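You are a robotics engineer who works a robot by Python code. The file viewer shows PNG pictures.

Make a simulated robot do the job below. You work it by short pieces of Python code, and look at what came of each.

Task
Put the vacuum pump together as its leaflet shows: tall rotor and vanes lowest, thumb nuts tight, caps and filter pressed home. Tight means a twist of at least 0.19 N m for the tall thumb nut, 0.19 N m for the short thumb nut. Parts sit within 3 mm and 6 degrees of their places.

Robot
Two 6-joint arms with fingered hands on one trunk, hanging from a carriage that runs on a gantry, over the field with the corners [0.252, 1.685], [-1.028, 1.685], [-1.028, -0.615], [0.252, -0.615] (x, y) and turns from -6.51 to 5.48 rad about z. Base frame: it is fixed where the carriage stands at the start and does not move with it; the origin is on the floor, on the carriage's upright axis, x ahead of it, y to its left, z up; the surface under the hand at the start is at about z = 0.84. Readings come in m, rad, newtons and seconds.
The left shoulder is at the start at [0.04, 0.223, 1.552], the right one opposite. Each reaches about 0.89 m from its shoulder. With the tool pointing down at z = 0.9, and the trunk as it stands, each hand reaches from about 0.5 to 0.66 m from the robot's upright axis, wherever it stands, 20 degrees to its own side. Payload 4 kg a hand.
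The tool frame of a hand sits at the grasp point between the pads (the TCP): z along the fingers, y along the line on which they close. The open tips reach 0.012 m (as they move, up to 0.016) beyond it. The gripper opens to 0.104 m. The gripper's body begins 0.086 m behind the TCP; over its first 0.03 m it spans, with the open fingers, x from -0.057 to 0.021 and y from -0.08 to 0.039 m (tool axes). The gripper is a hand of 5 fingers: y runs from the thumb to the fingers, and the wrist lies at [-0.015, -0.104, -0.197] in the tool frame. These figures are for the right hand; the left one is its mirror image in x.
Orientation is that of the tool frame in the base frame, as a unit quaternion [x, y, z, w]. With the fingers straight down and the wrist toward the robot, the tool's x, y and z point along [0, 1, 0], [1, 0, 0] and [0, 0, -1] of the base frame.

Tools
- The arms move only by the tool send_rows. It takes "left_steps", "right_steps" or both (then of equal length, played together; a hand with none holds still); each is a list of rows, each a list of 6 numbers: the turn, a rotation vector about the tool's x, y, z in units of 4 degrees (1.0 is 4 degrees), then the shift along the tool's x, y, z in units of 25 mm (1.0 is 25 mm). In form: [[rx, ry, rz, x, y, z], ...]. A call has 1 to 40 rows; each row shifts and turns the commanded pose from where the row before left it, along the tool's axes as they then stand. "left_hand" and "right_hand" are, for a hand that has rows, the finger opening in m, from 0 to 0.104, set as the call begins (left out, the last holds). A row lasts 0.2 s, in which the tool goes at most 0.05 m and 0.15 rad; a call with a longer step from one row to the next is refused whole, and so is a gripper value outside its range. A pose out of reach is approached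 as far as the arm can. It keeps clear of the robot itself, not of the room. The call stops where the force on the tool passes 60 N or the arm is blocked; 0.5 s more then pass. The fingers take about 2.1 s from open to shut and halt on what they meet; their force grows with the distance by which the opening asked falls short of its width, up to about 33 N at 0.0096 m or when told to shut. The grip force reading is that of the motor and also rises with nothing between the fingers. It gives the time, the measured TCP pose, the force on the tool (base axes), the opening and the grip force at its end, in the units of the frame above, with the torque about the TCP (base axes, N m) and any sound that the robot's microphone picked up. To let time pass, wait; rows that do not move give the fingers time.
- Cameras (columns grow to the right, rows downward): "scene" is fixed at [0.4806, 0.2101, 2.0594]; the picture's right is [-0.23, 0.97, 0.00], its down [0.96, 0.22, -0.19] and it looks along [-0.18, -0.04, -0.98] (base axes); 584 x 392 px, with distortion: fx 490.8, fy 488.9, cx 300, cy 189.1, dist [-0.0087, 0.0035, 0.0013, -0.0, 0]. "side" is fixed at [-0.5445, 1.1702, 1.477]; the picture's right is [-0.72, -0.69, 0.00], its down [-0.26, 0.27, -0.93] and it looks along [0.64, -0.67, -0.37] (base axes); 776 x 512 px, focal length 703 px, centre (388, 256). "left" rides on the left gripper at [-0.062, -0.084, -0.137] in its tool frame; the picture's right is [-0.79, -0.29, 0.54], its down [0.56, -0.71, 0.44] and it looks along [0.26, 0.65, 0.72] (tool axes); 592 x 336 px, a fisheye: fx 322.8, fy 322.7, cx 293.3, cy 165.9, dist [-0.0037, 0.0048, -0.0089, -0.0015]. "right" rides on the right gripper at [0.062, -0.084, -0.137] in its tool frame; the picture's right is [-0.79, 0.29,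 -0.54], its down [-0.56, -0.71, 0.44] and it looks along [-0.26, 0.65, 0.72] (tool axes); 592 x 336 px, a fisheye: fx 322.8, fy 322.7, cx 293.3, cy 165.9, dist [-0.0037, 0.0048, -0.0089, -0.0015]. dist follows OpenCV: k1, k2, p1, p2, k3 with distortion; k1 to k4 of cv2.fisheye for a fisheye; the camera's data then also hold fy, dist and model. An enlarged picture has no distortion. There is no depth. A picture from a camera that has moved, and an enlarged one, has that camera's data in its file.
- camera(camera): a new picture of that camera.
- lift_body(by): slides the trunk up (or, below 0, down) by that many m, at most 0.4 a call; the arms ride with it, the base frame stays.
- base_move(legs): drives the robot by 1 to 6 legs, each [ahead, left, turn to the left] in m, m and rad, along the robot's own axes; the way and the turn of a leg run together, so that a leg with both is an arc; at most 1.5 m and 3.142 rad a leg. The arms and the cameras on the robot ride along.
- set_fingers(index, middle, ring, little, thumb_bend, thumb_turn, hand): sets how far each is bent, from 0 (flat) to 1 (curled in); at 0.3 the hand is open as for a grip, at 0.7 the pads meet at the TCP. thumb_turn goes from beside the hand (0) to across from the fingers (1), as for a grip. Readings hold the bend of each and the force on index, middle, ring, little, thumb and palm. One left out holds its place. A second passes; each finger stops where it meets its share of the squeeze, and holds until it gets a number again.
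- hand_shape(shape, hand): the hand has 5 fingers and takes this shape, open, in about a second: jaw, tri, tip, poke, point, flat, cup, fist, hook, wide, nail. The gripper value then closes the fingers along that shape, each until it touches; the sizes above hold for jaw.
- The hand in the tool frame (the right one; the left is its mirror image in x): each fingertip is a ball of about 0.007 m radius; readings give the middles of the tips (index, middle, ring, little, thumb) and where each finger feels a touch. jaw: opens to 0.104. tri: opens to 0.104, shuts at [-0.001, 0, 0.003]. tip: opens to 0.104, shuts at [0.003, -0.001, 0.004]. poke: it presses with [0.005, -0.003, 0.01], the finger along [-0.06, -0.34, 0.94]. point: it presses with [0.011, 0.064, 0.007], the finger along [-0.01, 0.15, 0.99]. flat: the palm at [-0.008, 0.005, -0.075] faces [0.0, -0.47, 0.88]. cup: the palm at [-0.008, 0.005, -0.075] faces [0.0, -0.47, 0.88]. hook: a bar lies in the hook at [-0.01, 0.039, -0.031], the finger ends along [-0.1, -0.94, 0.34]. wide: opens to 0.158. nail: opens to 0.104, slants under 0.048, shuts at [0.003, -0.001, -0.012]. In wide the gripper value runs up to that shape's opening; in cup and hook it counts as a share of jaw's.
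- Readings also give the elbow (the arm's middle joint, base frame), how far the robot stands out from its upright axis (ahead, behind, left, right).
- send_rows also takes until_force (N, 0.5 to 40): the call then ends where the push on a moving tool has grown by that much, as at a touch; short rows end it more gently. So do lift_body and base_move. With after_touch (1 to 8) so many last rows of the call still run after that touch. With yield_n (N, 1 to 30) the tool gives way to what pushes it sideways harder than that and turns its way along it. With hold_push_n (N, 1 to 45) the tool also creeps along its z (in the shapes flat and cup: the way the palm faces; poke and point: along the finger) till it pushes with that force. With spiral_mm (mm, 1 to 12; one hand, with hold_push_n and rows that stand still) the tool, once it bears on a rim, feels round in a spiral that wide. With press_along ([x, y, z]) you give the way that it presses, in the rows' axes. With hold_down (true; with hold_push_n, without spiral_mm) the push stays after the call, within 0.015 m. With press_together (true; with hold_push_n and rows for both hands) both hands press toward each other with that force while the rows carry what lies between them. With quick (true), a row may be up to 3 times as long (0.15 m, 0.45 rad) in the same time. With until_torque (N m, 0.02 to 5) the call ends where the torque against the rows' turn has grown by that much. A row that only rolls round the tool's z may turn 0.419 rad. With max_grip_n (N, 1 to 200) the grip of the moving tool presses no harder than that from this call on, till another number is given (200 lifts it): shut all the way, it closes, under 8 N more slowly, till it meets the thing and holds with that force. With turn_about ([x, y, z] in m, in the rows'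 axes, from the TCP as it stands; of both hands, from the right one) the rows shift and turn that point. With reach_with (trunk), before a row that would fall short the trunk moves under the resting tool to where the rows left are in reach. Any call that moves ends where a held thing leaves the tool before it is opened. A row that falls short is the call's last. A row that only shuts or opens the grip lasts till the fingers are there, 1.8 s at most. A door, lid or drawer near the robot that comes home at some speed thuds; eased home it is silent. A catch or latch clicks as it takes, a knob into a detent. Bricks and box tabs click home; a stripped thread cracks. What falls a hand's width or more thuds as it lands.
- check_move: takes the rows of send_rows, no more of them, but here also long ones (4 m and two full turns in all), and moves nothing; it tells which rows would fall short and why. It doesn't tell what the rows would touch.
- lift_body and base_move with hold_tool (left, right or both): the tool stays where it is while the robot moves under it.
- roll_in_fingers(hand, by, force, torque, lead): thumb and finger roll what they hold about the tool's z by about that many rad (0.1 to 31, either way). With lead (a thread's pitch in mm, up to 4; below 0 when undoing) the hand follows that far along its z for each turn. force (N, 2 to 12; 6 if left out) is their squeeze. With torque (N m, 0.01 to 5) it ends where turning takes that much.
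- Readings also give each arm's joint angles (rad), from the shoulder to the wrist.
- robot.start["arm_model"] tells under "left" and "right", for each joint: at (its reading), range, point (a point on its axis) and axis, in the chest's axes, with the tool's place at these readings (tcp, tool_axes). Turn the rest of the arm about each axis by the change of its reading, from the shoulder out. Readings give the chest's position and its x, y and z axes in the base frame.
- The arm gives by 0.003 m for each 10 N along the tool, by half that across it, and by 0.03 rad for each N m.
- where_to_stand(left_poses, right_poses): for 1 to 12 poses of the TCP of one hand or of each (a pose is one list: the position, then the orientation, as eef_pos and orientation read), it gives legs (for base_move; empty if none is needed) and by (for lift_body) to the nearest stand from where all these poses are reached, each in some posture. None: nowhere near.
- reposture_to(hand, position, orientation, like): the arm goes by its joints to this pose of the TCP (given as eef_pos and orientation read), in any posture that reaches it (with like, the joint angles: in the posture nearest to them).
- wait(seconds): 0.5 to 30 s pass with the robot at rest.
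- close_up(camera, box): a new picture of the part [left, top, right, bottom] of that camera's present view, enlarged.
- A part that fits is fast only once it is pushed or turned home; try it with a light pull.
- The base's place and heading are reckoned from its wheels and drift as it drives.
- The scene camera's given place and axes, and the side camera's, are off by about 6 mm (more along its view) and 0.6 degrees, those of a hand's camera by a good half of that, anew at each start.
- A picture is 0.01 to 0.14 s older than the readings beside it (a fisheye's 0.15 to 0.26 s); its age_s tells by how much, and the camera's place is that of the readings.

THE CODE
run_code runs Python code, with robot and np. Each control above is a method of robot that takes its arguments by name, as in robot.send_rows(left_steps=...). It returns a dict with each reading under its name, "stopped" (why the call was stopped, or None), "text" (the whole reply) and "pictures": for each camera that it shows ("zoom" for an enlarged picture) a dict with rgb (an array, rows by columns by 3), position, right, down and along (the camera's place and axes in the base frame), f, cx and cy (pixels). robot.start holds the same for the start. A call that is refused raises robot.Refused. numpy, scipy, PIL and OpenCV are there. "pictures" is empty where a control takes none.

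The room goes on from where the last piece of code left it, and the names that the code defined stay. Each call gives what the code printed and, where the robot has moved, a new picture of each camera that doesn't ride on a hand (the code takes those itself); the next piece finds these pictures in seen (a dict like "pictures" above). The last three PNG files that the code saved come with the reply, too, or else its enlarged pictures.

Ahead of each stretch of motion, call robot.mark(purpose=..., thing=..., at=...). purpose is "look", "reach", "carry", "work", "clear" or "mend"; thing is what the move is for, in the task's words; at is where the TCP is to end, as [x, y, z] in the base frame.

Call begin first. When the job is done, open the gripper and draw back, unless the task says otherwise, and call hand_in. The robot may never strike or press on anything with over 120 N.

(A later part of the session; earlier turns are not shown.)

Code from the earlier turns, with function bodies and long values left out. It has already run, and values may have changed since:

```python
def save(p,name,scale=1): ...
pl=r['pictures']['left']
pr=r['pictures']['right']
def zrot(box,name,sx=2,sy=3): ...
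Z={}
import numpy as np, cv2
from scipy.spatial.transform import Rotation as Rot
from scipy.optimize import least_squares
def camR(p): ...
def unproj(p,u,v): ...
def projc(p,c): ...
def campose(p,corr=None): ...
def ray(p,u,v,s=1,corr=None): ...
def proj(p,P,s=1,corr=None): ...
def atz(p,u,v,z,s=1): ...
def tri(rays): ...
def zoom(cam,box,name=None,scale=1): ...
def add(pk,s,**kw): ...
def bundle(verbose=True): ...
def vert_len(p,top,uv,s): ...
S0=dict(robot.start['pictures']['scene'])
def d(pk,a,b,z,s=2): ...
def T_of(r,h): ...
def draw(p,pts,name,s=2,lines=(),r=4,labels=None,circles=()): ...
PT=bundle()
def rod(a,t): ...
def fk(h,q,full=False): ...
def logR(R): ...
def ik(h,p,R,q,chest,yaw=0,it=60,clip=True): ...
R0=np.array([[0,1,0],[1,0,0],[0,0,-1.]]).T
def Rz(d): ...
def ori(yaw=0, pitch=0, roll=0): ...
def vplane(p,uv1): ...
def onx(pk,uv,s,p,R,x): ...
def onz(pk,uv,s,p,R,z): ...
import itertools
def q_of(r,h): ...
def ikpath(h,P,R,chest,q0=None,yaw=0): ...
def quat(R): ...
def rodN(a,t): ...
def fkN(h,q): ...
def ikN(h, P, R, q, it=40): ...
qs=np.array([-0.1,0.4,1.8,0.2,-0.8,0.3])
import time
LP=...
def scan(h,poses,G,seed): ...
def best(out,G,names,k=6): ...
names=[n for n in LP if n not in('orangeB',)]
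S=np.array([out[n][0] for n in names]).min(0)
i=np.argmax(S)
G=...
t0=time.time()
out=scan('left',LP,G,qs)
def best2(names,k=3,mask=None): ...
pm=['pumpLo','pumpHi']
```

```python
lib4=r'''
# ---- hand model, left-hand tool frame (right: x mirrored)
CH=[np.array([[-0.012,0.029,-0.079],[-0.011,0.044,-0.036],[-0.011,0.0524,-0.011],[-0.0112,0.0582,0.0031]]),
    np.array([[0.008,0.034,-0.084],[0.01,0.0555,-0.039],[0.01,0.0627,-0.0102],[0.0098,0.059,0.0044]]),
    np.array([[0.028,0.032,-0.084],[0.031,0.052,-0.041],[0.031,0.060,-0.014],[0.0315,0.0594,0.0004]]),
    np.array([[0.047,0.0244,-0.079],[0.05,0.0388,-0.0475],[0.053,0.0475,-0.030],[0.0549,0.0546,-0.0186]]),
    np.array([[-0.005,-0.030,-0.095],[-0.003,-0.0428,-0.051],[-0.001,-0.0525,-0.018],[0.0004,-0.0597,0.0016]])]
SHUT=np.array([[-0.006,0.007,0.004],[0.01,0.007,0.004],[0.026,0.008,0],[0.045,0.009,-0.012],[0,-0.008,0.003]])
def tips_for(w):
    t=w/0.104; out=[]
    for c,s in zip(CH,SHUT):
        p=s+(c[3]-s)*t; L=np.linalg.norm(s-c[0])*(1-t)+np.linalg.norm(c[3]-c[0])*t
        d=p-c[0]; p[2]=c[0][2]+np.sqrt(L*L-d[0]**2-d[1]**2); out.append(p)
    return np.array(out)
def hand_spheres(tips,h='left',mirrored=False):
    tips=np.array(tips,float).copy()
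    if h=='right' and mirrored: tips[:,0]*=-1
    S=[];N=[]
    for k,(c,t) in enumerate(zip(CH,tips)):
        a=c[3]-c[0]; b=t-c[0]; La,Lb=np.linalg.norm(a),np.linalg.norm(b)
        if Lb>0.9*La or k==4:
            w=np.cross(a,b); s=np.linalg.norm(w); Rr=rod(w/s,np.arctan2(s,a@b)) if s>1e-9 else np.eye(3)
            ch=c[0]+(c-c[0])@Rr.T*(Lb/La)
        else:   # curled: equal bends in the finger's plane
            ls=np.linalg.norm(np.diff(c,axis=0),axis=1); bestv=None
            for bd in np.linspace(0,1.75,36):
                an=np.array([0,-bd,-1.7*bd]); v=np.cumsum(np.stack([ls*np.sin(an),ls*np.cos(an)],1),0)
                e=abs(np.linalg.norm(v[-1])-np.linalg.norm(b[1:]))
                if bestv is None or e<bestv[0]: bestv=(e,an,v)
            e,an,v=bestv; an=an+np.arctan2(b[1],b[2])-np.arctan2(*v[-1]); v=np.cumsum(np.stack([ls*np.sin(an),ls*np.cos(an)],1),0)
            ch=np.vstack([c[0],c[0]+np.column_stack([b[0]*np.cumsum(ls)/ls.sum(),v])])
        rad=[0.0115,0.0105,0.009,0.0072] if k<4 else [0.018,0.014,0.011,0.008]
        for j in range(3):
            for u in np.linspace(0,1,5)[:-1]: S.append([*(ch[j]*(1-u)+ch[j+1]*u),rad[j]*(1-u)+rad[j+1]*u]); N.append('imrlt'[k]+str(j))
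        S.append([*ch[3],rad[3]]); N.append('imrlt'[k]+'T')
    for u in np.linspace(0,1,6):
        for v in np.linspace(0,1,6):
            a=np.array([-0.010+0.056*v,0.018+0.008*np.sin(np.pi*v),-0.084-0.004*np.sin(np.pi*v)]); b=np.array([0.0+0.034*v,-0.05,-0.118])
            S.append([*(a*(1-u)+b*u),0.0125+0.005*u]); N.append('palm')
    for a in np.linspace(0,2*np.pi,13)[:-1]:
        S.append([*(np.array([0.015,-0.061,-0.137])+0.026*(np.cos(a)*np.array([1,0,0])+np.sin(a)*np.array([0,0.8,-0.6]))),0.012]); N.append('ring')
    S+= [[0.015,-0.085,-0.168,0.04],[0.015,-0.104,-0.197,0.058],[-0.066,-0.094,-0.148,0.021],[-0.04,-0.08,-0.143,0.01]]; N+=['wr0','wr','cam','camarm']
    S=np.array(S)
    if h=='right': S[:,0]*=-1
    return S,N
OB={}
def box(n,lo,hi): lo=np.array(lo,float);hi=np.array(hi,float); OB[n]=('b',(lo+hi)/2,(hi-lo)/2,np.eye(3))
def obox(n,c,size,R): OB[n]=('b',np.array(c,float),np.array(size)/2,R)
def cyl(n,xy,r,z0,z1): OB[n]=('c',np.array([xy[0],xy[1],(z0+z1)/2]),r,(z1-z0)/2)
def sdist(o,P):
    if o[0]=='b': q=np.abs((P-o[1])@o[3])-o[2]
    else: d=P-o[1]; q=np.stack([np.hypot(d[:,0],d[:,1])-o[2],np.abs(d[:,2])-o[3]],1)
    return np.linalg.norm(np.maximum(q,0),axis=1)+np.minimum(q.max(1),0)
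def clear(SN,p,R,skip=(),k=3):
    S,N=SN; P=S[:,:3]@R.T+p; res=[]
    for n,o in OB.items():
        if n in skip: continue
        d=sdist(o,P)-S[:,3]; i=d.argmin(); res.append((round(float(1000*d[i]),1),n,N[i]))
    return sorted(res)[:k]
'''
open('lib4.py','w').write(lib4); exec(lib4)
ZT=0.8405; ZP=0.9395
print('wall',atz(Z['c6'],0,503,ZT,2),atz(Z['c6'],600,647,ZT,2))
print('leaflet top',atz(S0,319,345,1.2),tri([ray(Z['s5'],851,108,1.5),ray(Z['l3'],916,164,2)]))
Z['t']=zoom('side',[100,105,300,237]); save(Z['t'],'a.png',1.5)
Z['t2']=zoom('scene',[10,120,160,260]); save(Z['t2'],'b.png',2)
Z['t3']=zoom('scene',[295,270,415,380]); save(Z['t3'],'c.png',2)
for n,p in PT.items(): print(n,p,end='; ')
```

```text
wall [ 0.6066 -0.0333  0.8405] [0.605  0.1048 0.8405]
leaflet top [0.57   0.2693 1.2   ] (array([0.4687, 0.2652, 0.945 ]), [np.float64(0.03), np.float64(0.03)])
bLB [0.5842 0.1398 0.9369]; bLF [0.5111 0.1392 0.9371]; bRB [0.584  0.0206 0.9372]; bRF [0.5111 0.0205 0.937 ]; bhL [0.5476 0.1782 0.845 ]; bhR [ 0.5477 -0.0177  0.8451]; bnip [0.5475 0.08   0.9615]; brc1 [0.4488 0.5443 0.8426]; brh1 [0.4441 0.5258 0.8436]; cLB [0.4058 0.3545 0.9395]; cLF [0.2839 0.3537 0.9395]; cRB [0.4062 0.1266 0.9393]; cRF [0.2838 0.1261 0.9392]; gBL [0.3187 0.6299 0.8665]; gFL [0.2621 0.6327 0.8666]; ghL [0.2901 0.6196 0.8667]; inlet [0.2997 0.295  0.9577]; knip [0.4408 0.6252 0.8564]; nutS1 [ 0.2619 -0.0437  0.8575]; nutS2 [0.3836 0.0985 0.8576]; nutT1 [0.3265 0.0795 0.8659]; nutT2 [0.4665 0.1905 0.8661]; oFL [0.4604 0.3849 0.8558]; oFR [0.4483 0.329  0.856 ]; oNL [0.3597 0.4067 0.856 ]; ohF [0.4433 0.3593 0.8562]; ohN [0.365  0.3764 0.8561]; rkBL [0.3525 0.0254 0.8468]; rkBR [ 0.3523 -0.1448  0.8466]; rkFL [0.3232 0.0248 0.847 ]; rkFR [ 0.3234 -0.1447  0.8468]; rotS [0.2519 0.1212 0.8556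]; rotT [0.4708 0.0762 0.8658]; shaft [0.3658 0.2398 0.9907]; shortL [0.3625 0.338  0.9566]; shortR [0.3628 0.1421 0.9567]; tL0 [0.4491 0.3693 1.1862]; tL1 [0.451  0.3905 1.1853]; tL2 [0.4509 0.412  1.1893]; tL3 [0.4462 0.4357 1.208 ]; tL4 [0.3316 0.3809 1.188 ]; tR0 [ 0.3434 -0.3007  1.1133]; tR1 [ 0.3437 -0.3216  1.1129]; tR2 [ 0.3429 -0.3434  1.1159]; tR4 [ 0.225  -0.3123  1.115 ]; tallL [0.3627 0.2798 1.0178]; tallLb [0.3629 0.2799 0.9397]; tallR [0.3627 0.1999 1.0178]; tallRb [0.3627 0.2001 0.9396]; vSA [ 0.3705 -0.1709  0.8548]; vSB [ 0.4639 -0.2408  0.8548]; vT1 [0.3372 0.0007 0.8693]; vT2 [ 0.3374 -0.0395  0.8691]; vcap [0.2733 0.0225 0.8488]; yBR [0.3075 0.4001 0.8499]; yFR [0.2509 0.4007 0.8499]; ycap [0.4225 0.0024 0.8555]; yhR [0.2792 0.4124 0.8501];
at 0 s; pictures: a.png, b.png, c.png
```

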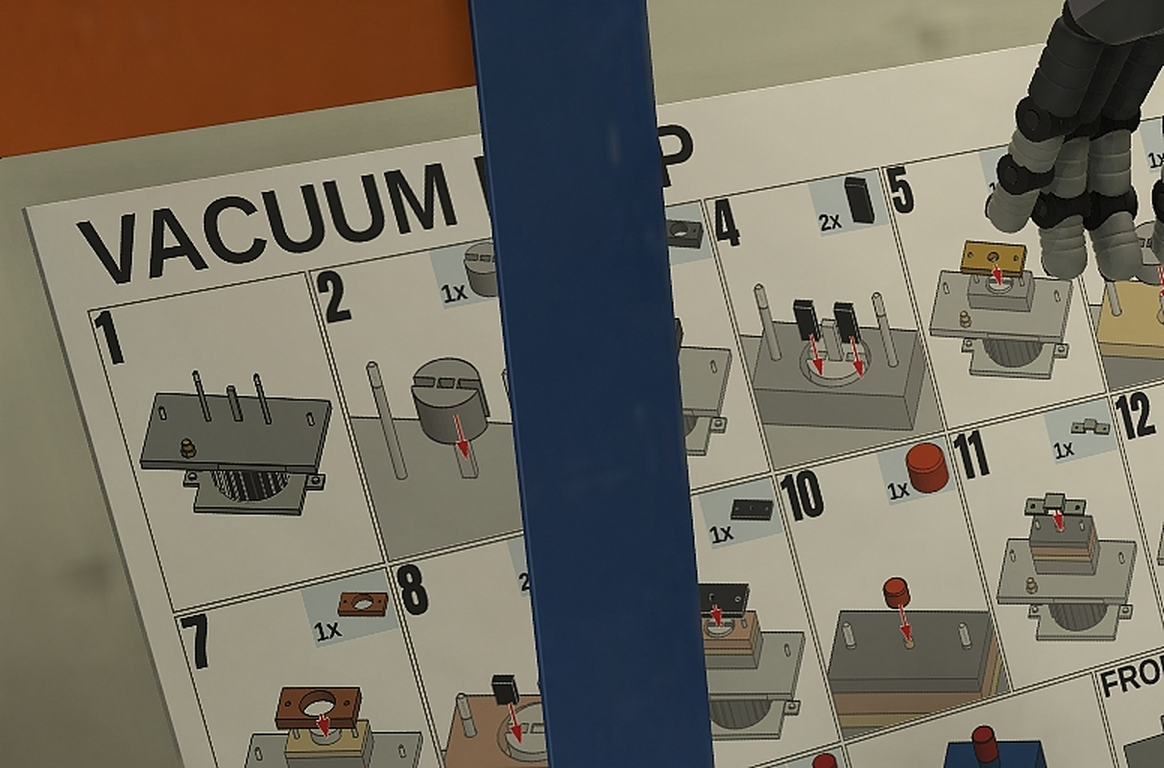

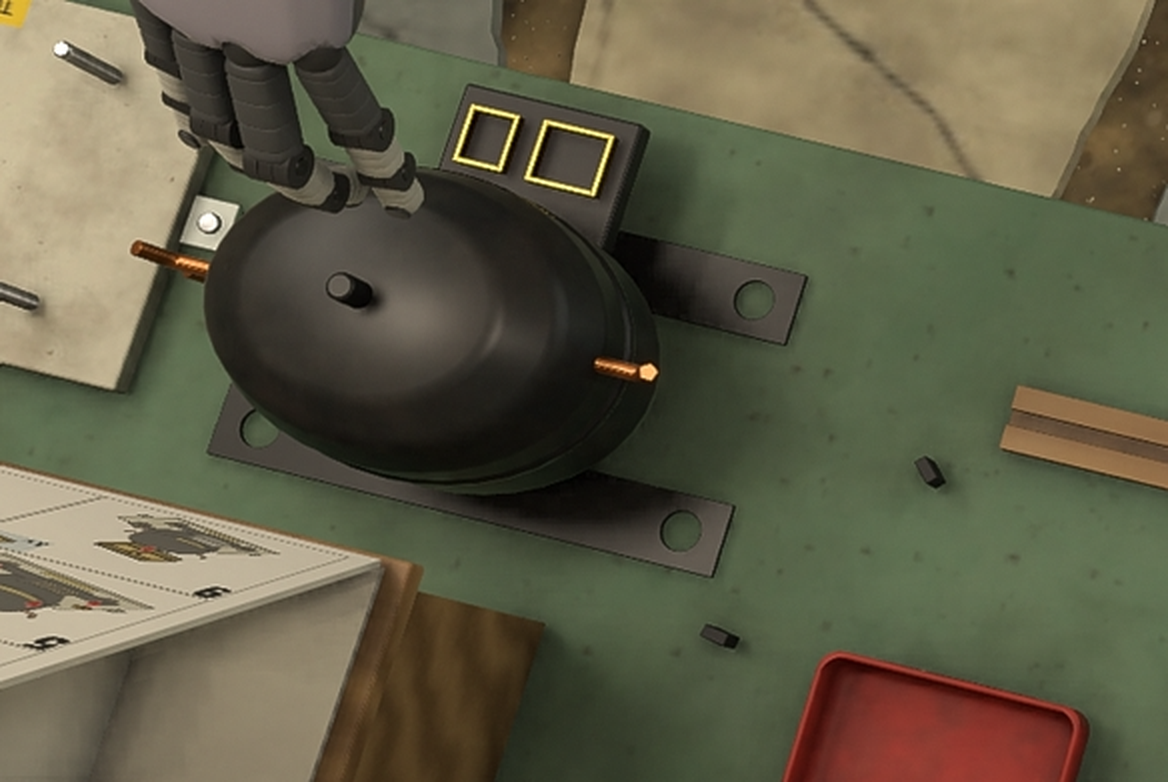

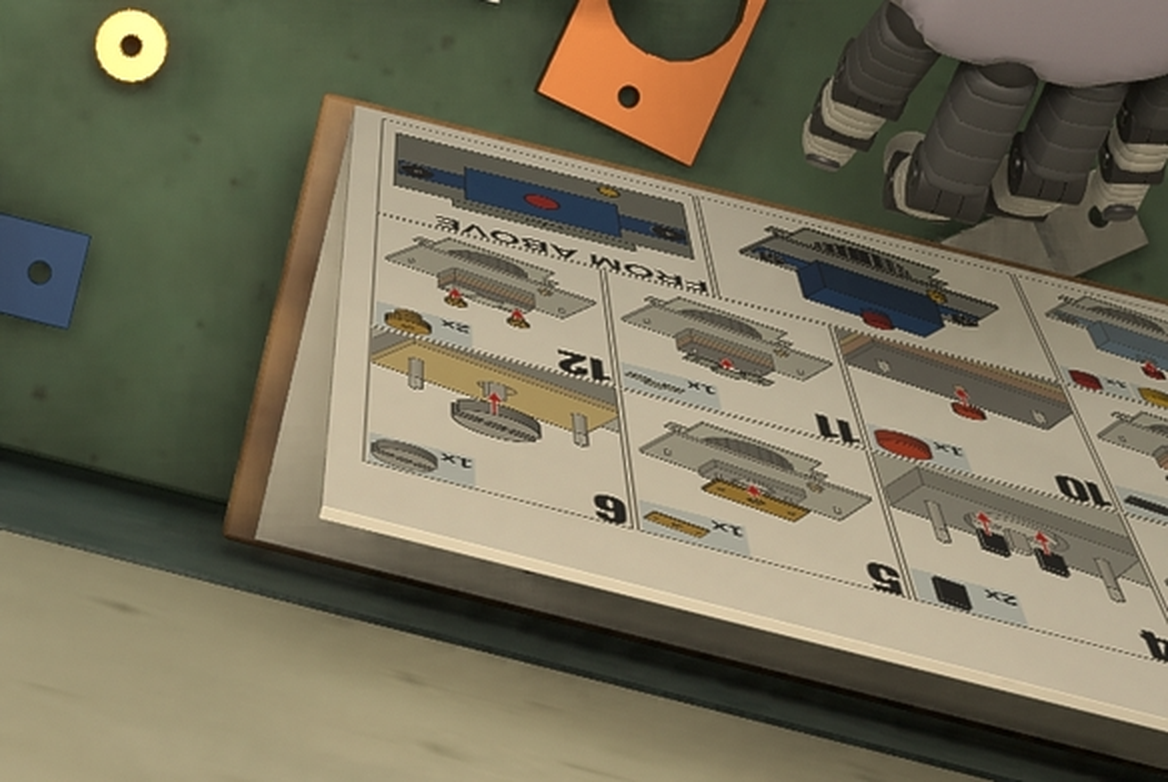

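```python
o,d_=ray(Z['t'],27,209,1.5); LT=o+d_*(0.685-o[1])/d_[1]; print('leaflet top',LT, atz(Z['t3'],321,507,LT[2],2))
box('table',[0.236,-1.2,0.80],[0.605,0.712,ZT]); box('wall',[0.605,-2,0],[0.7,2,2])
box('plate',[0.2839,0.1262,0.9275],[0.406,0.3542,ZP]); cyl('motor',(0.3658,0.24),0.053,ZT,0.93); box('foot',[0.305,0.18,ZT],[0.427,0.30,0.847])
cyl('studL',PT['tallL'],0.003,ZP,1.018); cyl('studR',PT['tallR'],0.003,ZP,1.018); cyl('sstudL',PT['shortL'],0.003,ZP,0.957); cyl('sstudR',PT['shortR'],0.003,ZP,0.957)
box('shaft',[0.3628,0.2358,ZP],[0.3688,0.2438,0.991]); cyl('inlet',PT['inlet'],0.0095,ZP,0.958)
box('blue',[0.5111,0.0205,ZT],[0.584,0.1395,0.937]); cyl('bnip',PT['bnip'],0.013,0.937,0.9615)
box('shelf',[0.4665,0.256,0.9285],[0.605,0.694,0.9402]); box('legR',[0.4765,0.268,ZT],[0.605,0.283,0.93]); box('legL',[0.4765,0.667,ZT],[0.605,0.682,0.93])
a=np.array([0.4687,0.475,0.945]); b=np.array([LT[0],0.475,LT[2]]); u=(b-a)/np.linalg.norm(b-a); n=np.array([u[2],0,-u[0]])
obox('leaflet',(a+b)/2+n*0.003,[0.006,0.42,np.linalg.norm(b-a)],np.column_stack([n,[0,1,0],u])); print('lean',np.degrees(np.arctan2(u[0],u[2])))
box('rack',[0.11,0.73,0],[0.62,1.5,2.0])
c1=atz(Z['t2'],830,655,0.865,2); c2=atz(Z['t2'],1085,712,0.865,2); print('tray',c1,c2)
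box('tray',[c1[0]-0.002,c1[1]-0.003,ZT],[0.6,c2[1]+0.003,0.866]); cyl('compr',(0.375,-0.45),0.1,ZT,1.0); box('pipe',[0.37,-0.38,0.9],[0.39,-0.31,1.0]); box('shelf2',[0.465,-0.9,ZT],[0.6,-0.35,1.25])
for n,r in [('nutS1',0.0133),('nutS2',0.0133),('nutT1',0.0126),('nutT2',0.0126),('rotS',0.02),('rotT',0.02),('ycap',0.0093),('vcap',0.0083),('vT1',0.0062),('vT2',0.0062),('vSA',0.006),('vSB',0.006)]: cyl(n,PT[n],r,ZT,PT[n][2])
box('vrack',[0.3232,-0.145,ZT],[0.3525,0.025,0.847])
def plate_ob(n,c,ang,z0,z1): obox(n,[c[0],c[1],(z0+z1)/2],[0.057,0.103,z1-z0],Rz(ang))
print('grey',atz(Z['s3'],317,616,0.8666,1.5),atz(Z['s3'],549,519,0.8666,1.5),'brass',atz(Z['s3'],684,513,0.85,1.5),atz(Z['s3'],877,421,0.85,1.5))
plate_ob('grey',(0.2875,0.58),-3.9,ZT,0.8666); plate_ob('brass',(0.2798,0.4523),-0.5,ZT,0.85); plate_ob('orange',(0.4041,0.3679),77.7,ZT,0.856); plate_ob('black',(0.4408,0.6252),21.7,ZT,0.8505)
obox('brk',[0.4676,0.4937,0.8475],[0.03,0.105,0.014],Rz(36)); cyl('filter',(0.555,0.333),0.014,ZT,0.868)
print(tips_for(0.048))
for w in [0.050,0.038]:
  SN=hand_spheres(tips_for(w))
  for yaw,pit in [(35,0),(35,10),(45,0),(45,8),(50,5),(55,0),(55,5),(60,0)]:
    R=ori(yaw,pit); p=np.array([0.4708,0.0762,0.857])-R@np.array([0,0.001 if w>0.04 else 0,0.005])
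    R2=Rz(-34.8)@R; p2=np.array([0.3658,0.2398,ZP+0.0165])-R2@np.array([0,0,0.005])
    print(w,yaw,pit,clear(SN,p,R,skip=['rotT'],k=2),'|',clear(SN,p2,R2,k=2))
```

```text
leaflet top [0.5583 0.685  1.2311] [0.5614 0.2641 1.2311]
lean 17.398681614528837
tray [ 0.4605 -0.1854  0.865 ] [ 0.458  -0.0699  0.865 ]
grey [0.2905 0.6195 0.8666] [0.2849 0.54   0.8666] brass [0.2806 0.492  0.85  ] [0.2796 0.412  0.85  ]
[[-0.0084  0.0306  0.0075]
 [ 0.0099  0.031   0.0079]
 [ 0.0285  0.0317  0.004 ]
 [ 0.0496  0.03   -0.0109]
 [ 0.0002 -0.0319  0.0057]]
0.05 35 0 [(-0.6, 'blue', 'i0'), (6.4, 'table', 'mT')] | [(6.4, 'plate', 'mT'), (15.5, 'shaft', 't1')]
0.05 35 10 [(1.9, 'table', 'tT'), (3.2, 'blue', 'iT')] | [(2.1, 'plate', 'tT'), (6.0, 'studL', 'l0')]
0.05 45 0 [(1.0, 'blue', 'i0'), (6.4, 'table', 'mT')] | [(6.4, 'plate', 'mT'), (9.2, 'studL', 'l0')]
0.05 45 8 [(3.1, 'table', 'tT'), (5.4, 'blue', 'iT')] | [(1.8, 'studL', 'l0'), (3.2, 'plate', 'tT')]
0.05 50 5 [(4.9, 'table', 'tT'), (6.0, 'blue', 'i1')] | [(1.8, 'studL', 'l0'), (4.9, 'plate', 'tT')]
0.05 55 0 [(3.5, 'blue', 'i0'), (6.4, 'table', 'mT')] | [(3.6, 'studL', 'l0'), (6.4, 'plate', 'mT')]
0.05 55 5 [(4.9, 'table', 'tT'), (7.2, 'blue', 'i0')] | [(-0.6, 'studL', 'l0'), (4.9, 'plate', 'tT')]
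0.05 60 0 [(4.9, 'blue', 'i0'), (6.4, 'table', 'mT')] | [(1.5, 'studL', 'l0'), (6.4, 'plate', 'mT')]
0.038 35 0 [(-1.0, 'blue', 'i0'), (6.7, 'table', 'mT')] | [(6.7, 'plate', 'mT'), (11.8, 'shaft', 't1')]
0.038 35 10 [(3.2, 'table', 'tT'), (7.5, 'blue', 'iT')] | [(3.2, 'plate', 'tT'), (4.2, 'studL', 'l0')]
0.038 45 0 [(0.5, 'blue', 'i0'), (6.7, 'table', 'mT')] | [(6.7, 'plate', 'mT'), (7.4, 'studL', 'l0')]
0.038 45 8 [(4.1, 'table', 'tT'), (8.2, 'blue', 'i1')] | [(-0.2, 'studL', 'l0'), (4.1, 'plate', 'tT')]
0.038 50 5 [(5.5, 'table', 'tT'), (6.2, 'blue', 'i0')] | [(-0.2, 'studL', 'l0'), (5.5, 'plate', 'tT')]
0.038 55 0 [(2.9, 'blue', 'i0'), (6.7, 'table', 'mT')] | [(1.7, 'studL', 'l0'), (6.7, 'plate', 'mT')]
0.038 55 5 [(5.5, 'table', 'tT'), (7.1, 'blue', 'i0')] | [(-2.3, 'studL', 'l0'), (5.5, 'plate', 'tT')]
0.038 60 0 [(4.4, 'blue', 'i0'), (6.7, 'table', 'mT')] | [(-0.3, 'studL', 'l0'), (6.7, 'plate', 'mT')]
at 0 s; pictures: none, as the robot has not moved
```

```python
lib5=r'''
class S_: pass
ST=S_(); ST.last=robot.start; ST.Rw=np.eye(3); ST.tw=np.zeros(3); ST.cmd={}
def upd(r):
    if 'left_eef_pos' in r: ST.last=r
    return r
def pose(h='left',r=None):
    p,R=T_of(r or ST.last,h); return ST.Rw@p+ST.tw, ST.Rw@R
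def ypr(R):
    e=Rot.from_matrix(R@R0.T).as_euler('ZYX',degrees=True); return np.array([e[0],-e[1],e[2]])
def tips(h='left'): return np.array(ST.last[h+'_fingertips'])
def chest():
    r=ST.last; c=ST.Rw@np.array(r['chest position'])+ST.tw; a=ST.Rw@np.array(r['chest axes'][0]); return c,np.arctan2(a[1],a[0])
def show(r=None,h='left',full=False):
    r=r or ST.last; p,R=pose(h,r)
    print('t',r['t'],'stop',r['stopped'],'| p',p,'ypr',np.round(ypr(R),2),'F',r[h+'_wrist_force'],'M',r[h+'_moment'],'w',r[h+'_width'],'ff',r[h+'_finger forces'])
    if full: print('  tips',r[h+'_fingertips'],'bend',r[h+'_bend'],'q',r[h+'_joint angles'],'chest',r['chest position'])
    known=set(robot.start.keys())
    ex={k:v for k,v in r.items() if k not in known}
    if ex: print('  extra',ex)
    ls=[l for l in r['text'].split('\n') if l.split(':')[0] not in r]
    if ls: print('  text',ls)
def hz(cam,box,name=None,scale=1):
    p=zoom(cam,box,name,scale)
    if cam in('left','right'): toW(p)
    return p
def toW(p):
    p['rep']={k:np.array(p[k]) for k in('position','right','down','along')}
    reW(p)
def reW(p):
    p['position']=ST.Rw@p['rep']['position']+ST.tw
    for k in('right','down','along'): p[k]=ST.Rw@p['rep'][k]
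def full(cam):
    p=robot.camera(camera=cam)['pictures'][cam]; p['cam']=cam
    if cam in('left','right'): toW(p)
    return p
def look(cam,P,half,name=None,scale=1.5,aspect=1.0):
    # enlarged picture round the world point P, half = half width in pixels of the plain view
    f=full(cam); u,v=proj(f,P); H,Wd=f['rgb'].shape[:2]; hv=half*aspect
    l=int(round(min(max(u-half,0),Wd-2*half))); t=int(round(min(max(v-hv,0),H-2*hv)))
    return hz(cam,[l,t,l+int(2*half),t+int(2*hv)],name,scale)
def curve(p0,Ra,wps,vmax=0.032,acc=0.012,blend=0.04,vend=0.0,krot=0.27):
    X=[np.r_[p0,0,0,0]]; 
    for p,R in wps:
        w=logR((Ra if R is None else R)@Ra.T) if R is not None else X[-1][3:]/krot
        X.append(np.r_[p,w*krot])
    X=np.array(X); pts=[X[0]]
    for i in range(1,len(X)-1):
        a=X[i-1]-X[i]; b=X[i+1]-X[i]; la,lb=np.linalg.norm(a),np.linalg.norm(b)
        if la<1e-9 or lb<1e-9: continue
        bl=blend[i-1] if np.ndim(blend) else blend
        A=X[i]+a/la*min(bl,la*(0.5 if i>1 else 0.9)); B=X[i]+b/lb*min(bl,lb*(0.5 if i<len(X)-2 else 0.9))
        for t in np.linspace(0,1,12): pts.append((1-t)**2*A+2*t*(1-t)*X[i]+t*t*B)
    pts.append(X[-1]); pts=np.array(pts); s=np.r_[0,np.cumsum(np.linalg.norm(np.diff(pts,axis=0),axis=1))]; L=s[-1]
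    if L<1e-9: return [(X[-1][:3],Ra)]
    g=np.linspace(0,L,400); gm=(g[1:]+g[:-1])/2
    v=np.minimum(vmax,np.minimum(np.sqrt(2*acc*gm),np.sqrt(vend**2+2*acc*(L-gm)))); T=np.r_[0,np.cumsum(np.diff(g)/v)]
    n=max(1,int(np.ceil(T[-1]-1e-6))); ss=np.interp(np.linspace(0,T[-1],n+1)[1:],T,g)
    Y=np.stack([np.interp(ss,s,pts[:,k]) for k in range(6)],1)
    return [(y[:3],Rot.from_rotvec(y[3:]/krot).as_matrix()@Ra) for y in Y]
def rows_of(p0,Ra,path):
    rows=[]
    for p,R in path:
        rows.append([float(x) for x in np.r_[logR(Ra.T@R)/np.radians(4),Ra.T@(p-p0)/0.025]]); p0,Ra=p,R
    return rows
def audit(h,path,SN,skip=(),held=None,start=None):
    c,yaw=chest(); q=q_of(ST.last,h); mm=9;em=0;dq=0;w=[];q6=9; p0,Ra=start or pose(h); armc=[]
    for i,(p,R) in enumerate(path):
        q2,e,m,pt=ik(h,p,R,q,c,yaw); dq=max(dq,np.abs(q2-q).max()); q=q2; mm=min(mm,m.min()); em=max(em,e); q6=min(q6,abs(q[4]))
        A=np.array([[*(pt[2]*(1-u)+pt[4]*u),0.07-0.02*u] for u in np.linspace(0,1,6)]+[[*pt[3],0.06]])
        armc+=clear((A,['arm']*7),np.zeros(3),np.eye(3),k=1)
        for t in (0.33,0.66,1):
            pp=p0+(p-p0)*t; RR=Rot.from_rotvec(logR(R@Ra.T)*t).as_matrix()@Ra
            w+=[x+(i,) for x in clear(SN,pp,RR,skip)]
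            if held is not None: w+=[x+(i,) for x in clear((held,['held']*len(held)),pp,RR,skip)]
        p0,Ra=p,R
    seen_=set();o=[]
    for x in sorted(w):
        if x[1] not in seen_: seen_.add(x[1]); o.append(x)
    print('rows',len(path),'ik err %.4f margin %.2f dq %.2f |q6| %.2f'%(em,mm,dq,q6),'clear',o[:4],'arm',min(armc))
    return o
def SNnow(h='left'): return hand_spheres(tips(h),h,mirrored=True)
def go(h,wps,w=None,dry=False,SN=None,skip=(),held=None,vmax=0.032,acc=0.012,blend=0.04,vend=0.0,hold=0,**kw):
    p0,Ra=pose(h); path=curve(p0,Ra,[(np.array(p,float),R) for p,R in wps],vmax,acc,blend,vend)
    rows=rows_of(p0,Ra,path)+[[0.]*6]*hold
    if dry:
        audit(h,path,SN or (hand_spheres(tips_for(w),h) if w is not None else SNnow(h)),skip,held)
        if dry=='check': print(robot.check_move(**{h+'_steps':rows[:40]})['text'])
        return
    assert len(rows)<=40,len(rows)
    a={h+'_steps':rows}
    if w is not None: a[h+'_hand']=float(w)
    r=upd(robot.send_rows(**a,**kw)); show(r,h)
    p,R=pose(h); print('  off mm',np.round(1000*(p-path[-1][0]),1),'deg',np.round(np.degrees(logR(R@path[-1][1].T)),2))
    return r
def step(h,d=(0,0,0),rot=(0,0,0),n=1,w=None,hold=0,about=None,**kw):
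    # relative move in world axes (d in m, rot in degrees), about the world point `about`
    p0,Ra=pose(h); d=np.array(d,float); c=p0 if about is None else np.array(about); path=[]
    for t in np.linspace(0,1,n+1)[1:]:
        Q=Rot.from_rotvec(np.radians(rot)*t).as_matrix(); path.append((c+Q@(p0-c)+d*t,Q@Ra))
    a={h+'_steps':rows_of(p0,Ra,path)+[[0.]*6]*hold}
    if w is not None: a[h+'_hand']=float(w)
    r=upd(robot.send_rows(**a,**kw)); show(r,h); return r
def leg_to(x,y,hd):
    c,yaw=chest(); th=np.radians(hd)-yaw; d=(rod([0,0,1],-yaw)@np.array([x-c[0],y-c[1],0]))[:2]
    if abs(th)>1e-6: d=np.linalg.solve(np.array([[np.sin(th),np.cos(th)-1],[1-np.cos(th),np.sin(th)]])/th,d)
    return [float(d[0]),float(d[1]),float(th)]
def mark(purpose,thing,at): robot.mark(purpose=purpose,thing=thing,at=[round(float(x),4) for x in at])
'''
open('lib5.py','w').write(lib5); exec(lib5)
print(ypr(ori(40,8)),ypr(ori(0,0,5)))
mark('reach','tall rotor',[0.467,0.073,0.852])
leg=leg_to(-0.21,-0.05,-12); print(leg)
r=upd(robot.base_move(legs=[leg])); show(r,full=True); print(r['robot x, y, heading'])
r=upd(robot.lift_body(by=-0.15)); show(r,full=True); show(r,'right')
```

```text
[40.  8.  0.] [ 0. -0.  5.]
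[-0.20350811557237705, -0.07165625029426137, -0.20943951023931956]
t 1.9 stop None | p [0.2544 0.2424 1.1889] ypr [-11.77  -0.     0.  ] F [-0.2, -0.5, -0.8] M [0.02, -0.03, 0.03] w 0.1033 ff [0.0, 0.1, 0.0, 0.1, 0.0, 0.1]
  tips [[-0.0112, 0.0582, 0.0031], [0.0098, 0.059, 0.0044], [0.0315, 0.0594, 0.0004], [0.0549, 0.0546, -0.0186], [0.0004, -0.0597, 0.0016]] bend [0.3, 0.3, 0.3, 0.3, 0.3, 0.98] q [-0.412, 0.955, 0.0, 2.339, 0.461, -1.127, 0.679] chest [-0.2084, -0.0501, 1.5517]
[-0.2056, -0.0524, -0.202]
t 4.3 stop None | p [0.2522 0.2415 1.0386] ypr [-11.77  -0.     0.  ] F [0.2, -0.5, -0.7] M [0.01, 0.04, -0.03] w 0.1033 ff [0.0, 0.0, 0.0, 0.1, 0.0, 0.0]
  tips [[-0.0112, 0.0582, 0.0031], [0.0098, 0.059, 0.0044], [0.0315, 0.0594, 0.0004], [0.0549, 0.0546, -0.0186], [0.0004, -0.0597, 0.0016]] bend [0.3, 0.3, 0.3, 0.3, 0.3, 0.98] q [-0.412, 0.956, 0.0, 2.339, 0.463, -1.126, 0.679] chest [-0.2084, -0.0517, 1.4016]
t 4.3 stop None | p [ 0.005  -0.4138  0.9684] ypr [-11.77   0.09  -0.07] F [-0.1, -0.5, -0.1] M [-0.01, 0.01, 0.04] w 0.1041 ff [0.1, 0.1, 0.0, 0.0, 0.1, 0.1]
at 4 s; pictures: scene, side
```

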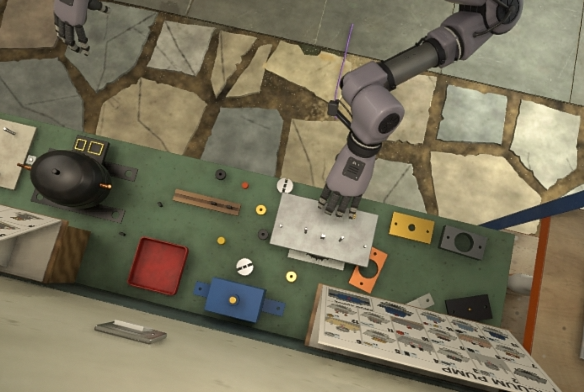

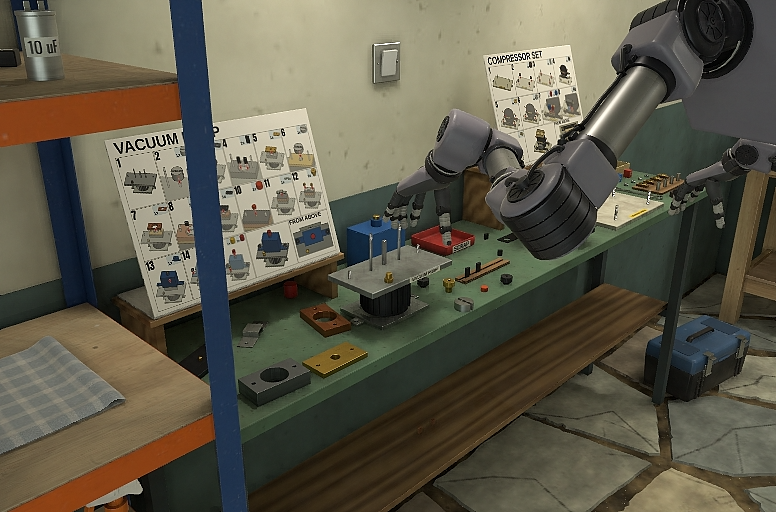

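```python
f=full('left'); 
names=[n for n in PT if n[0]!='t' or n.startswith('tall')]
draw(f,[PT[n] for n in names],'a.png',2,r=3)
Z['l5']=hz('left',[200,0,592,280]); draw(Z['l5'],[PT[n] for n in names],'b.png',2,r=3)
Z['c9']=zoom('scene',[300,140,397,220]); pl_,Rl_=pose(); draw(Z['c9'],[pl_],'c.png',2,circles=[(pl_+Rl_@t,0.007) for t in tips()])
```

```text
at 4 s; pictures: a.png, b.png, c.png
```

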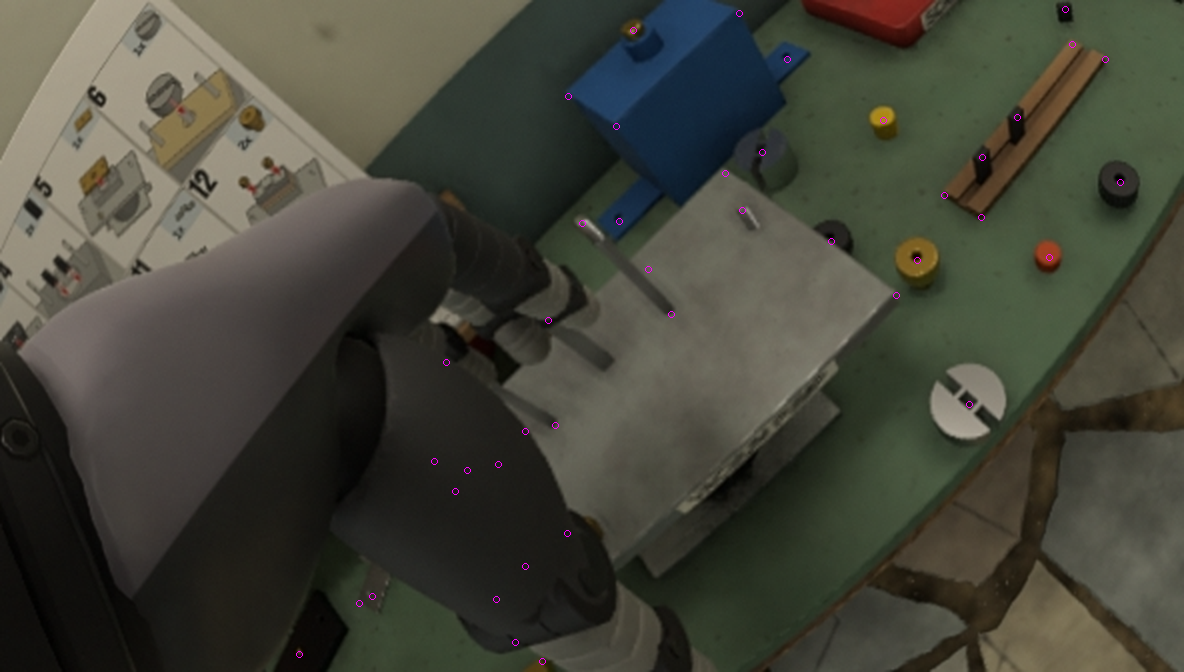

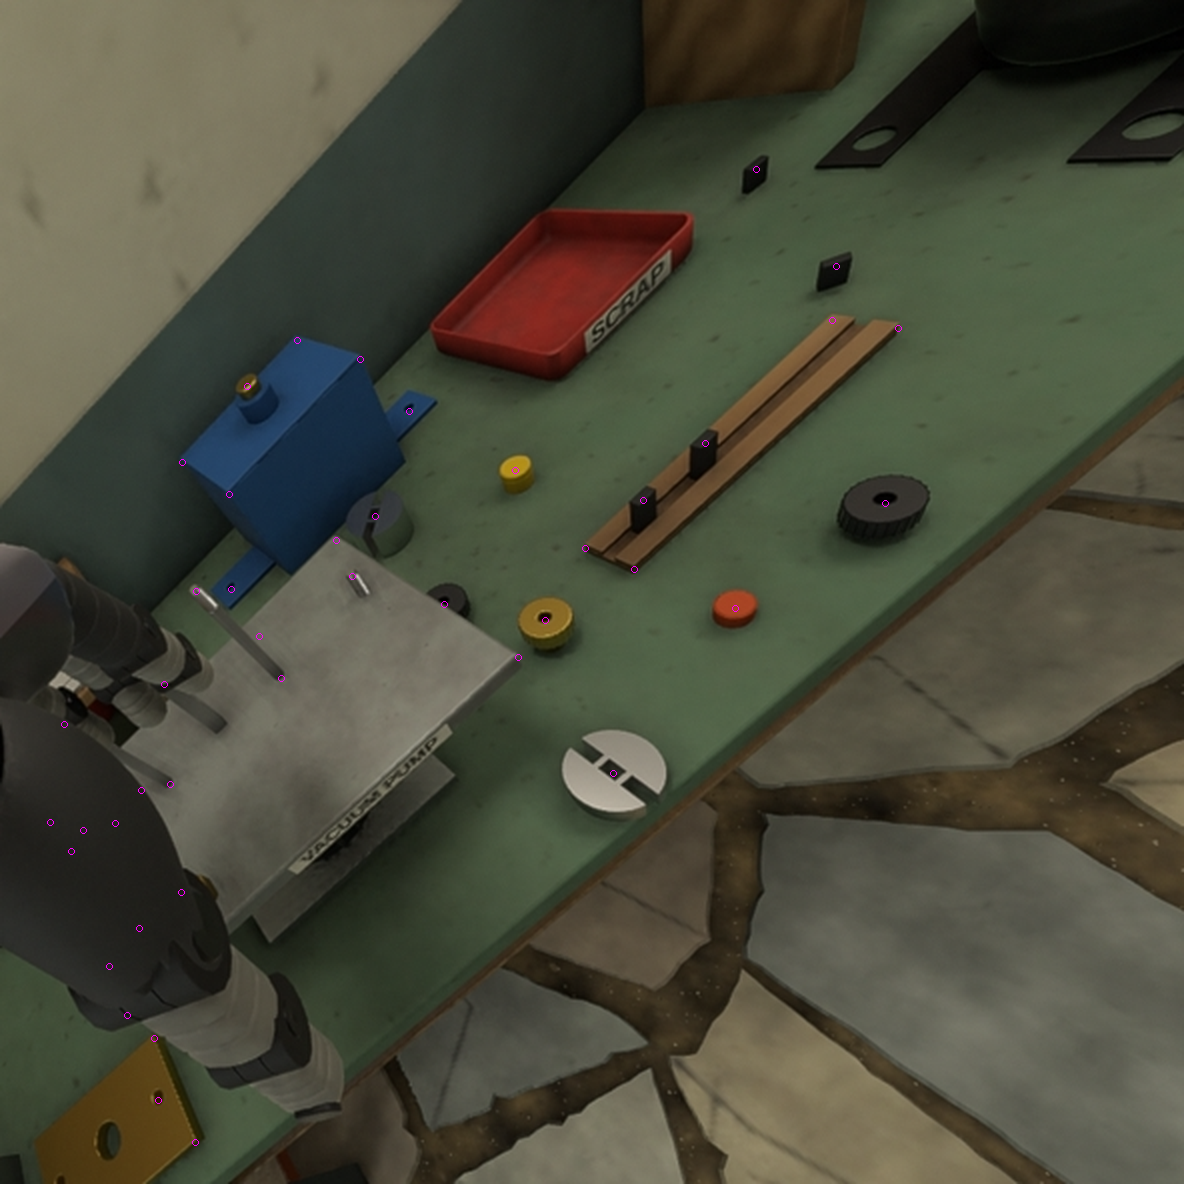

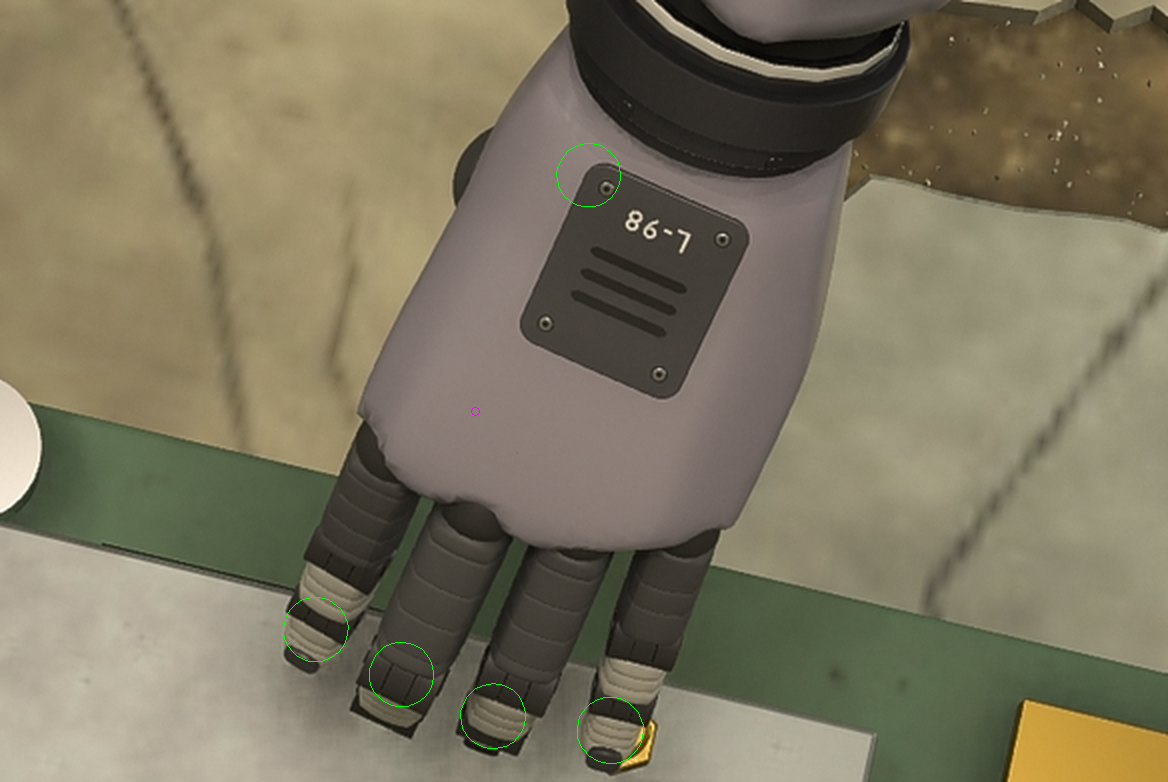

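```python
lib6=r'''
CAMT={}
for h,p_ in (('left',pl),('right',pr)):
    pp,RR=T_of(robot.start,h); CAMT[h]=(RR.T@(np.array(p_['position'])-pp),RR.T@camR(p_))
ST.cur={}
def rpose(h='left',r=None):
    p,R=T_of(r or ST.last,h); return ST.Rw@p+ST.tw, ST.Rw@R
def pose(h='left',r=None):
    if r is None and h in ST.cur: return ST.cur[h]
    return rpose(h,r)
def setcam(p,T=None):
    pp,RR=T or pose(p['cam']); o,Rc=CAMT[p['cam']]; p['position']=pp+RR@o; M=RR@Rc
    p['right'],p['down'],p['along']=M[:,0],M[:,1],M[:,2]; p['hand']=(pp.copy(),RR.copy())
def toW(p): setcam(p)
def pnp(obs,h='left',apply=True,srot=0.003,spos=0.003,verbose=True):
    # obs: list of (picture, scale, {name or xyz: (u,v)}), all taken at the present pose of hand h
    p0,Ra=pose(h)
    L=[(pic,s,PT[n] if isinstance(n,str) else np.array(n),uv,n) for pic,s,dd in obs for n,uv in dd.items()]
    def res(x,fullr=False):
        T=(p0+x[:3],Rot.from_rotvec(x[3:]).as_matrix()@Ra); out=[];er=[]
        for pic,s,P,uv,n in L:
            q=dict(pic); setcam(q,T); o,d=ray(q,*uv,s); e=np.cross(P-o,d); out.extend(e/0.0003); er.append((n,round(1000*float(np.linalg.norm(e)),2)))
        out.extend(x[:3]/spos); out.extend(x[3:]/srot)
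        return (T,er) if fullr else np.array(out)
    sol=least_squares(res,np.zeros(6),loss='soft_l1',f_scale=2,x_scale=0.001); T,er=res(sol.x,True)
    if verbose:
        rp,rR=rpose(h)
        print('pnp shift mm',np.round(1000*sol.x[:3],2),'deg',np.round(np.degrees(sol.x[3:]),2),'vs reading',np.round(1000*(T[0]-rp),1),np.round(np.degrees(logR(T[1]@rR.T)),2),er)
    if apply:
        ST.cur[h]=T
        for pic,s,dd in obs: setcam(pic,T)
    return T
def after(h,r,end):
    if r['stopped'] is None: ST.cur[h]=end
    else: ST.cur.pop(h,None)
    show(r,h); p,R=rpose(h); print('  reading-aim mm',np.round(1000*(p-end[0]),1),'deg',np.round(np.degrees(logR(R@end[1].T)),2))
def go(h,wps,w=None,dry=False,SN=None,skip=(),held=None,vmax=0.032,acc=0.012,blend=0.04,vend=0.0,hold=0,**kw):
    p0,Ra=pose(h); path=curve(p0,Ra,[(np.array(p,float),R) for p,R in wps],vmax,acc,blend,vend)
    rows=rows_of(p0,Ra,path)+[[0.]*6]*hold
    if dry:
        audit(h,path,SN or (hand_spheres(tips_for(w),h) if w is not None else SNnow(h)),skip,held)
        if dry=='check': print(robot.check_move(**{h+'_steps':rows[:40]})['text'])
        return
    assert len(rows)<=40,len(rows)
    a={h+'_steps':rows}
    if w is not None: a[h+'_hand']=float(w)
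    r=upd(robot.send_rows(**a,**kw)); after(h,r,path[-1]); return r
def step(h,d=(0,0,0),rot=(0,0,0),n=1,w=None,hold=0,about=None,**kw):
    p0,Ra=pose(h); d=np.array(d,float); c=p0 if about is None else np.array(about); path=[]
    for t in np.linspace(0,1,n+1)[1:]:
        Q=Rot.from_rotvec(np.radians(rot)*t).as_matrix(); path.append((c+Q@(p0-c)+d*t,Q@Ra))
    a={h+'_steps':rows_of(p0,Ra,path)+[[0.]*6]*hold}
    if w is not None: a[h+'_hand']=float(w)
    r=upd(robot.send_rows(**a,**kw)); after(h,r,path[-1]); return r
def fkpose(h='left'):
    c,yaw=chest(); p,R=fk(h,q_of(ST.last,h)); Rc=rod([0,0,1],yaw); return c+Rc@p,Rc@R
'''
open('lib6.py','w').write(lib6); exec(lib6)
setcam(Z['l5'])
pnp([(Z['l5'],2,dict(rotS=(613,769),nutS1=(885,499),nutT1=(545,617),vcap=(735,604),ycap=(515,466),cRF=(520,655),cRB=(337,537),bnip=(247,383),bLB=(183,458),bhL=(232,587),bhR=(410,407),yhR=(158,1098),yFR=(204,1141),yBR=(156,1037),tallR=(197,590),shortR=(353,575)))])
Rg=ori(40,8); pg=np.array([0.4708,0.0762,0.857])-Rg@np.array([0,0.001,0.006])
pre=pg-Rg[:,2]*0.035
wps=[([0.30,0.10,1.03],ori(10,3)),(pg-Rg[:,2]*0.11+np.array([-0.005,-0.008,0]),ori(38,8)),(pre,Rg)]
go('left',wps,w=0.052,dry='check',blend=0.07)
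go('left',wps,w=0.08,dry=True,blend=0.07)
```

```text
pnp shift mm [1.5  2.09 2.19] deg [-0.01  0.18 -0.14] vs reading [1.5 2.1 2.2] [-0.01  0.18 -0.14] [('rotS', 0.59), ('nutS1', 0.31), ('nutT1', 0.52), ('vcap', 0.6), ('ycap', 0.48), ('cRF', 0.16), ('cRB', 0.33), ('bnip', 0.17), ('bLB', 1.32), ('bhL', 0.36), ('bhR', 0.59), ('yhR', 1.5), ('yFR', 3.13), ('yBR', 0.8), ('tallR', 0.12), ('shortR', 0.49)]
rows 17 ik err 0.0000 margin 0.12 dq 0.26 |q6| 1.06 clear [(7.2, 'blue', 'iT', 16), (20.8, 'rotT', 'tT', 16), (32.5, 'bnip', 'i1', 16), (35.6, 'plate', 'l1', 15)] arm (133.1, 'plate', 'arm')
left hand would fall short: row 7, 8, 9, 10, 11, 12, 13, 14, 15 (row 7: the arm would meet the robot's body; short by 0.011 m and 0.035 rad; another posture of the arm reaches the last pose; with reach_with the robot looks for a place from which the rows are in reach)
left fingertips at the last pose, as now bent (base frame): [[0.517, 0.1, 0.902], [0.504, 0.117, 0.901], [0.49, 0.132, 0.905], [0.47, 0.146, 0.922], [0.421, 0.033, 0.886]]
rows 17 ik err 0.0000 margin 0.12 dq 0.26 |q6| 1.06 clear [(-4.0, 'blue', 'iT', 16), (26.3, 'bnip', 'i1', 15), (29.0, 'studR', 'rT', 4), (31.1, 'rotT', 'mT', 16)] arm (133.1, 'plate', 'arm')
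at 4 s; pictures: scene, side
```

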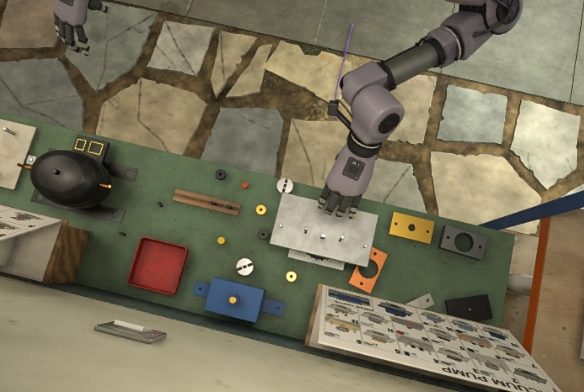

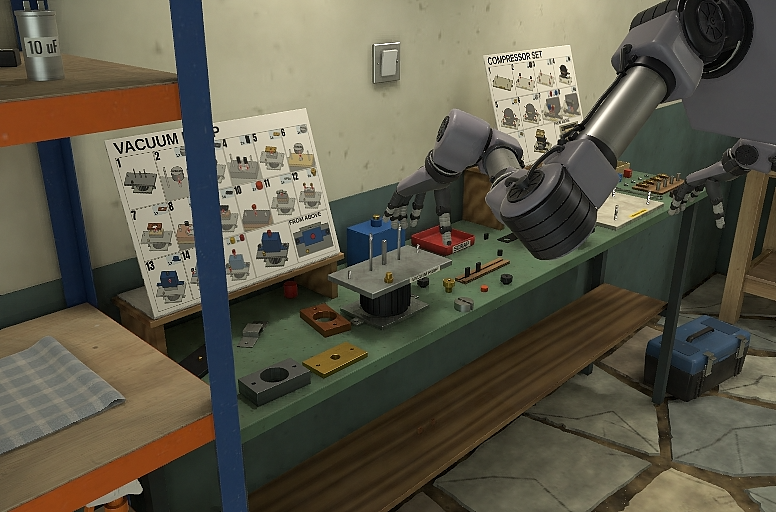

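```python
p0,Ra=pose(); path=curve(p0,Ra,[(np.array(p,float),R) for p,R in wps],blend=0.07); c,yaw=chest(); q=q_of(ST.last,'left')
for i,(p,R) in enumerate(path):
    q,e,m,pt=ik('left',p,R,q,c,yaw); print(i+1,q,(pt[2]-c)@rod([0,0,1],yaw))
def check_to(h,wps,**kw):
    p0,Ra=pose(h); path=curve(p0,Ra,[(np.array(p,float),R) for p,R in wps],**kw)
    return robot.check_move(**{h+'_steps':rows_of(p0,Ra,path)[:40]})['text'].split('\n')[0],path
# probe: joint-space targets with falling J2
for q1,q4 in [(-0.4,1.9),(-0.1,1.6),(0.2,1.3),(0.5,0.9)]:
    res=[]
    qa=np.array([q1,0.3,q4,-0.3,-0.9,0.8]); W=[]
    for j2 in np.arange(0.3,-0.41,-0.05):
        qa[1]=j2; p,R=fk('left',qa); Rc=rod([0,0,1],yaw); W.append((c+Rc@p,Rc@R))
    pa=curve(p0,Ra,[W[0]],vmax=0.045,acc=0.03)
    t=robot.check_move(left_steps=rows_of(p0,Ra,pa+W[1:]))['text'].split('\n')[0]
    print(q1,q4,'n0',len(pa),t[:170])
```

```text
1 [-0.3663  0.8956  2.3386  0.4576 -1.1862  0.6392] [-0.0088  0.4916 -0.2117]
2 [-0.2553  0.6764  2.3352  0.3795 -1.3485  0.5097] [ 0.0015  0.4384 -0.2673]
3 [-0.1411  0.4133  2.3127  0.2177 -1.4949  0.3704] [ 0.0257  0.3612 -0.3163]
4 [-0.0585  0.1906  2.2723  0.032  -1.5578  0.2639] [ 0.0505  0.2882 -0.3391]
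5 [-0.0007  0.0102  2.2195 -0.1455 -1.5563  0.1982] [ 0.07    0.2265 -0.3441]
6 [ 0.043  -0.129   2.1501 -0.3027 -1.5123  0.1824] [ 0.0849  0.1788 -0.3396]
7 [ 0.082  -0.2212  2.0615 -0.432  -1.449   0.2217] [ 0.0977  0.1475 -0.3321]
8 [ 0.1228 -0.2701  1.9576 -0.5342 -1.3877  0.3047] [ 0.1107  0.1312 -0.3254]
9 [ 0.1689 -0.284   1.8431 -0.6118 -1.3383  0.4145] [ 0.1254  0.1266 -0.3206]
10 [ 0.2206 -0.2809  1.7208 -0.676  -1.2999  0.5365] [ 0.1419  0.1276 -0.316 ]
11 [ 0.2778 -0.2744  1.5903 -0.7374 -1.2699  0.6664] [ 0.16    0.1298 -0.3102]
12 [ 0.3401 -0.265   1.4492 -0.7948 -1.2455  0.8037] [ 0.1793  0.1329 -0.303 ]
13 [ 0.4004 -0.2486  1.294  -0.8422 -1.2146  0.9478] [ 0.1979  0.1384 -0.2954]
14 [ 0.4516 -0.2259  1.1321 -0.8777 -1.1695  1.0885] [ 0.2136  0.1459 -0.2885]
15 [ 0.4884 -0.2019  0.9862 -0.9034 -1.1139  1.2064] [ 0.2249  0.154  -0.2835]
16 [ 0.5079 -0.1862  0.8961 -0.9191 -1.0729  1.2751] [ 0.2309  0.1593 -0.2807]
17 [ 0.5155 -0.1801  0.8603 -0.9258 -1.0558  1.3017] [ 0.2333  0.1614 -0.2796]
-0.4 1.9 n0 7 left hand would fall short: row 17, 18, 19, 20, 21 (row 17: the arm would meet the robot's body; short by 0.01 m and 0.017 rad; the last pose is in reach with the trunk m
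-0.1 1.6 n0 7 left hand would fall short: row 17, 18, 19, 20, 21 (row 17: the arm would meet the robot's body; short by 0.005 m and 0.0 rad; the last pose is in reach with the trunk mo
0.2 1.3 n0 9 left hand would fall short: row 19, 20, 21, 22, 23 (row 19: the arm would meet the robot's body; short by 0.007 m and 0.017 rad; the last pose is in reach with the trunk 
0.5 0.9 n0 10 left hand would fall short: row 22, 23, 24 (row 22: the arm would meet the robot's body; short by 0.029 m and 0.035 rad; no clear posture reaches the last pose from here;
at 4 s; pictures: scene, side
```

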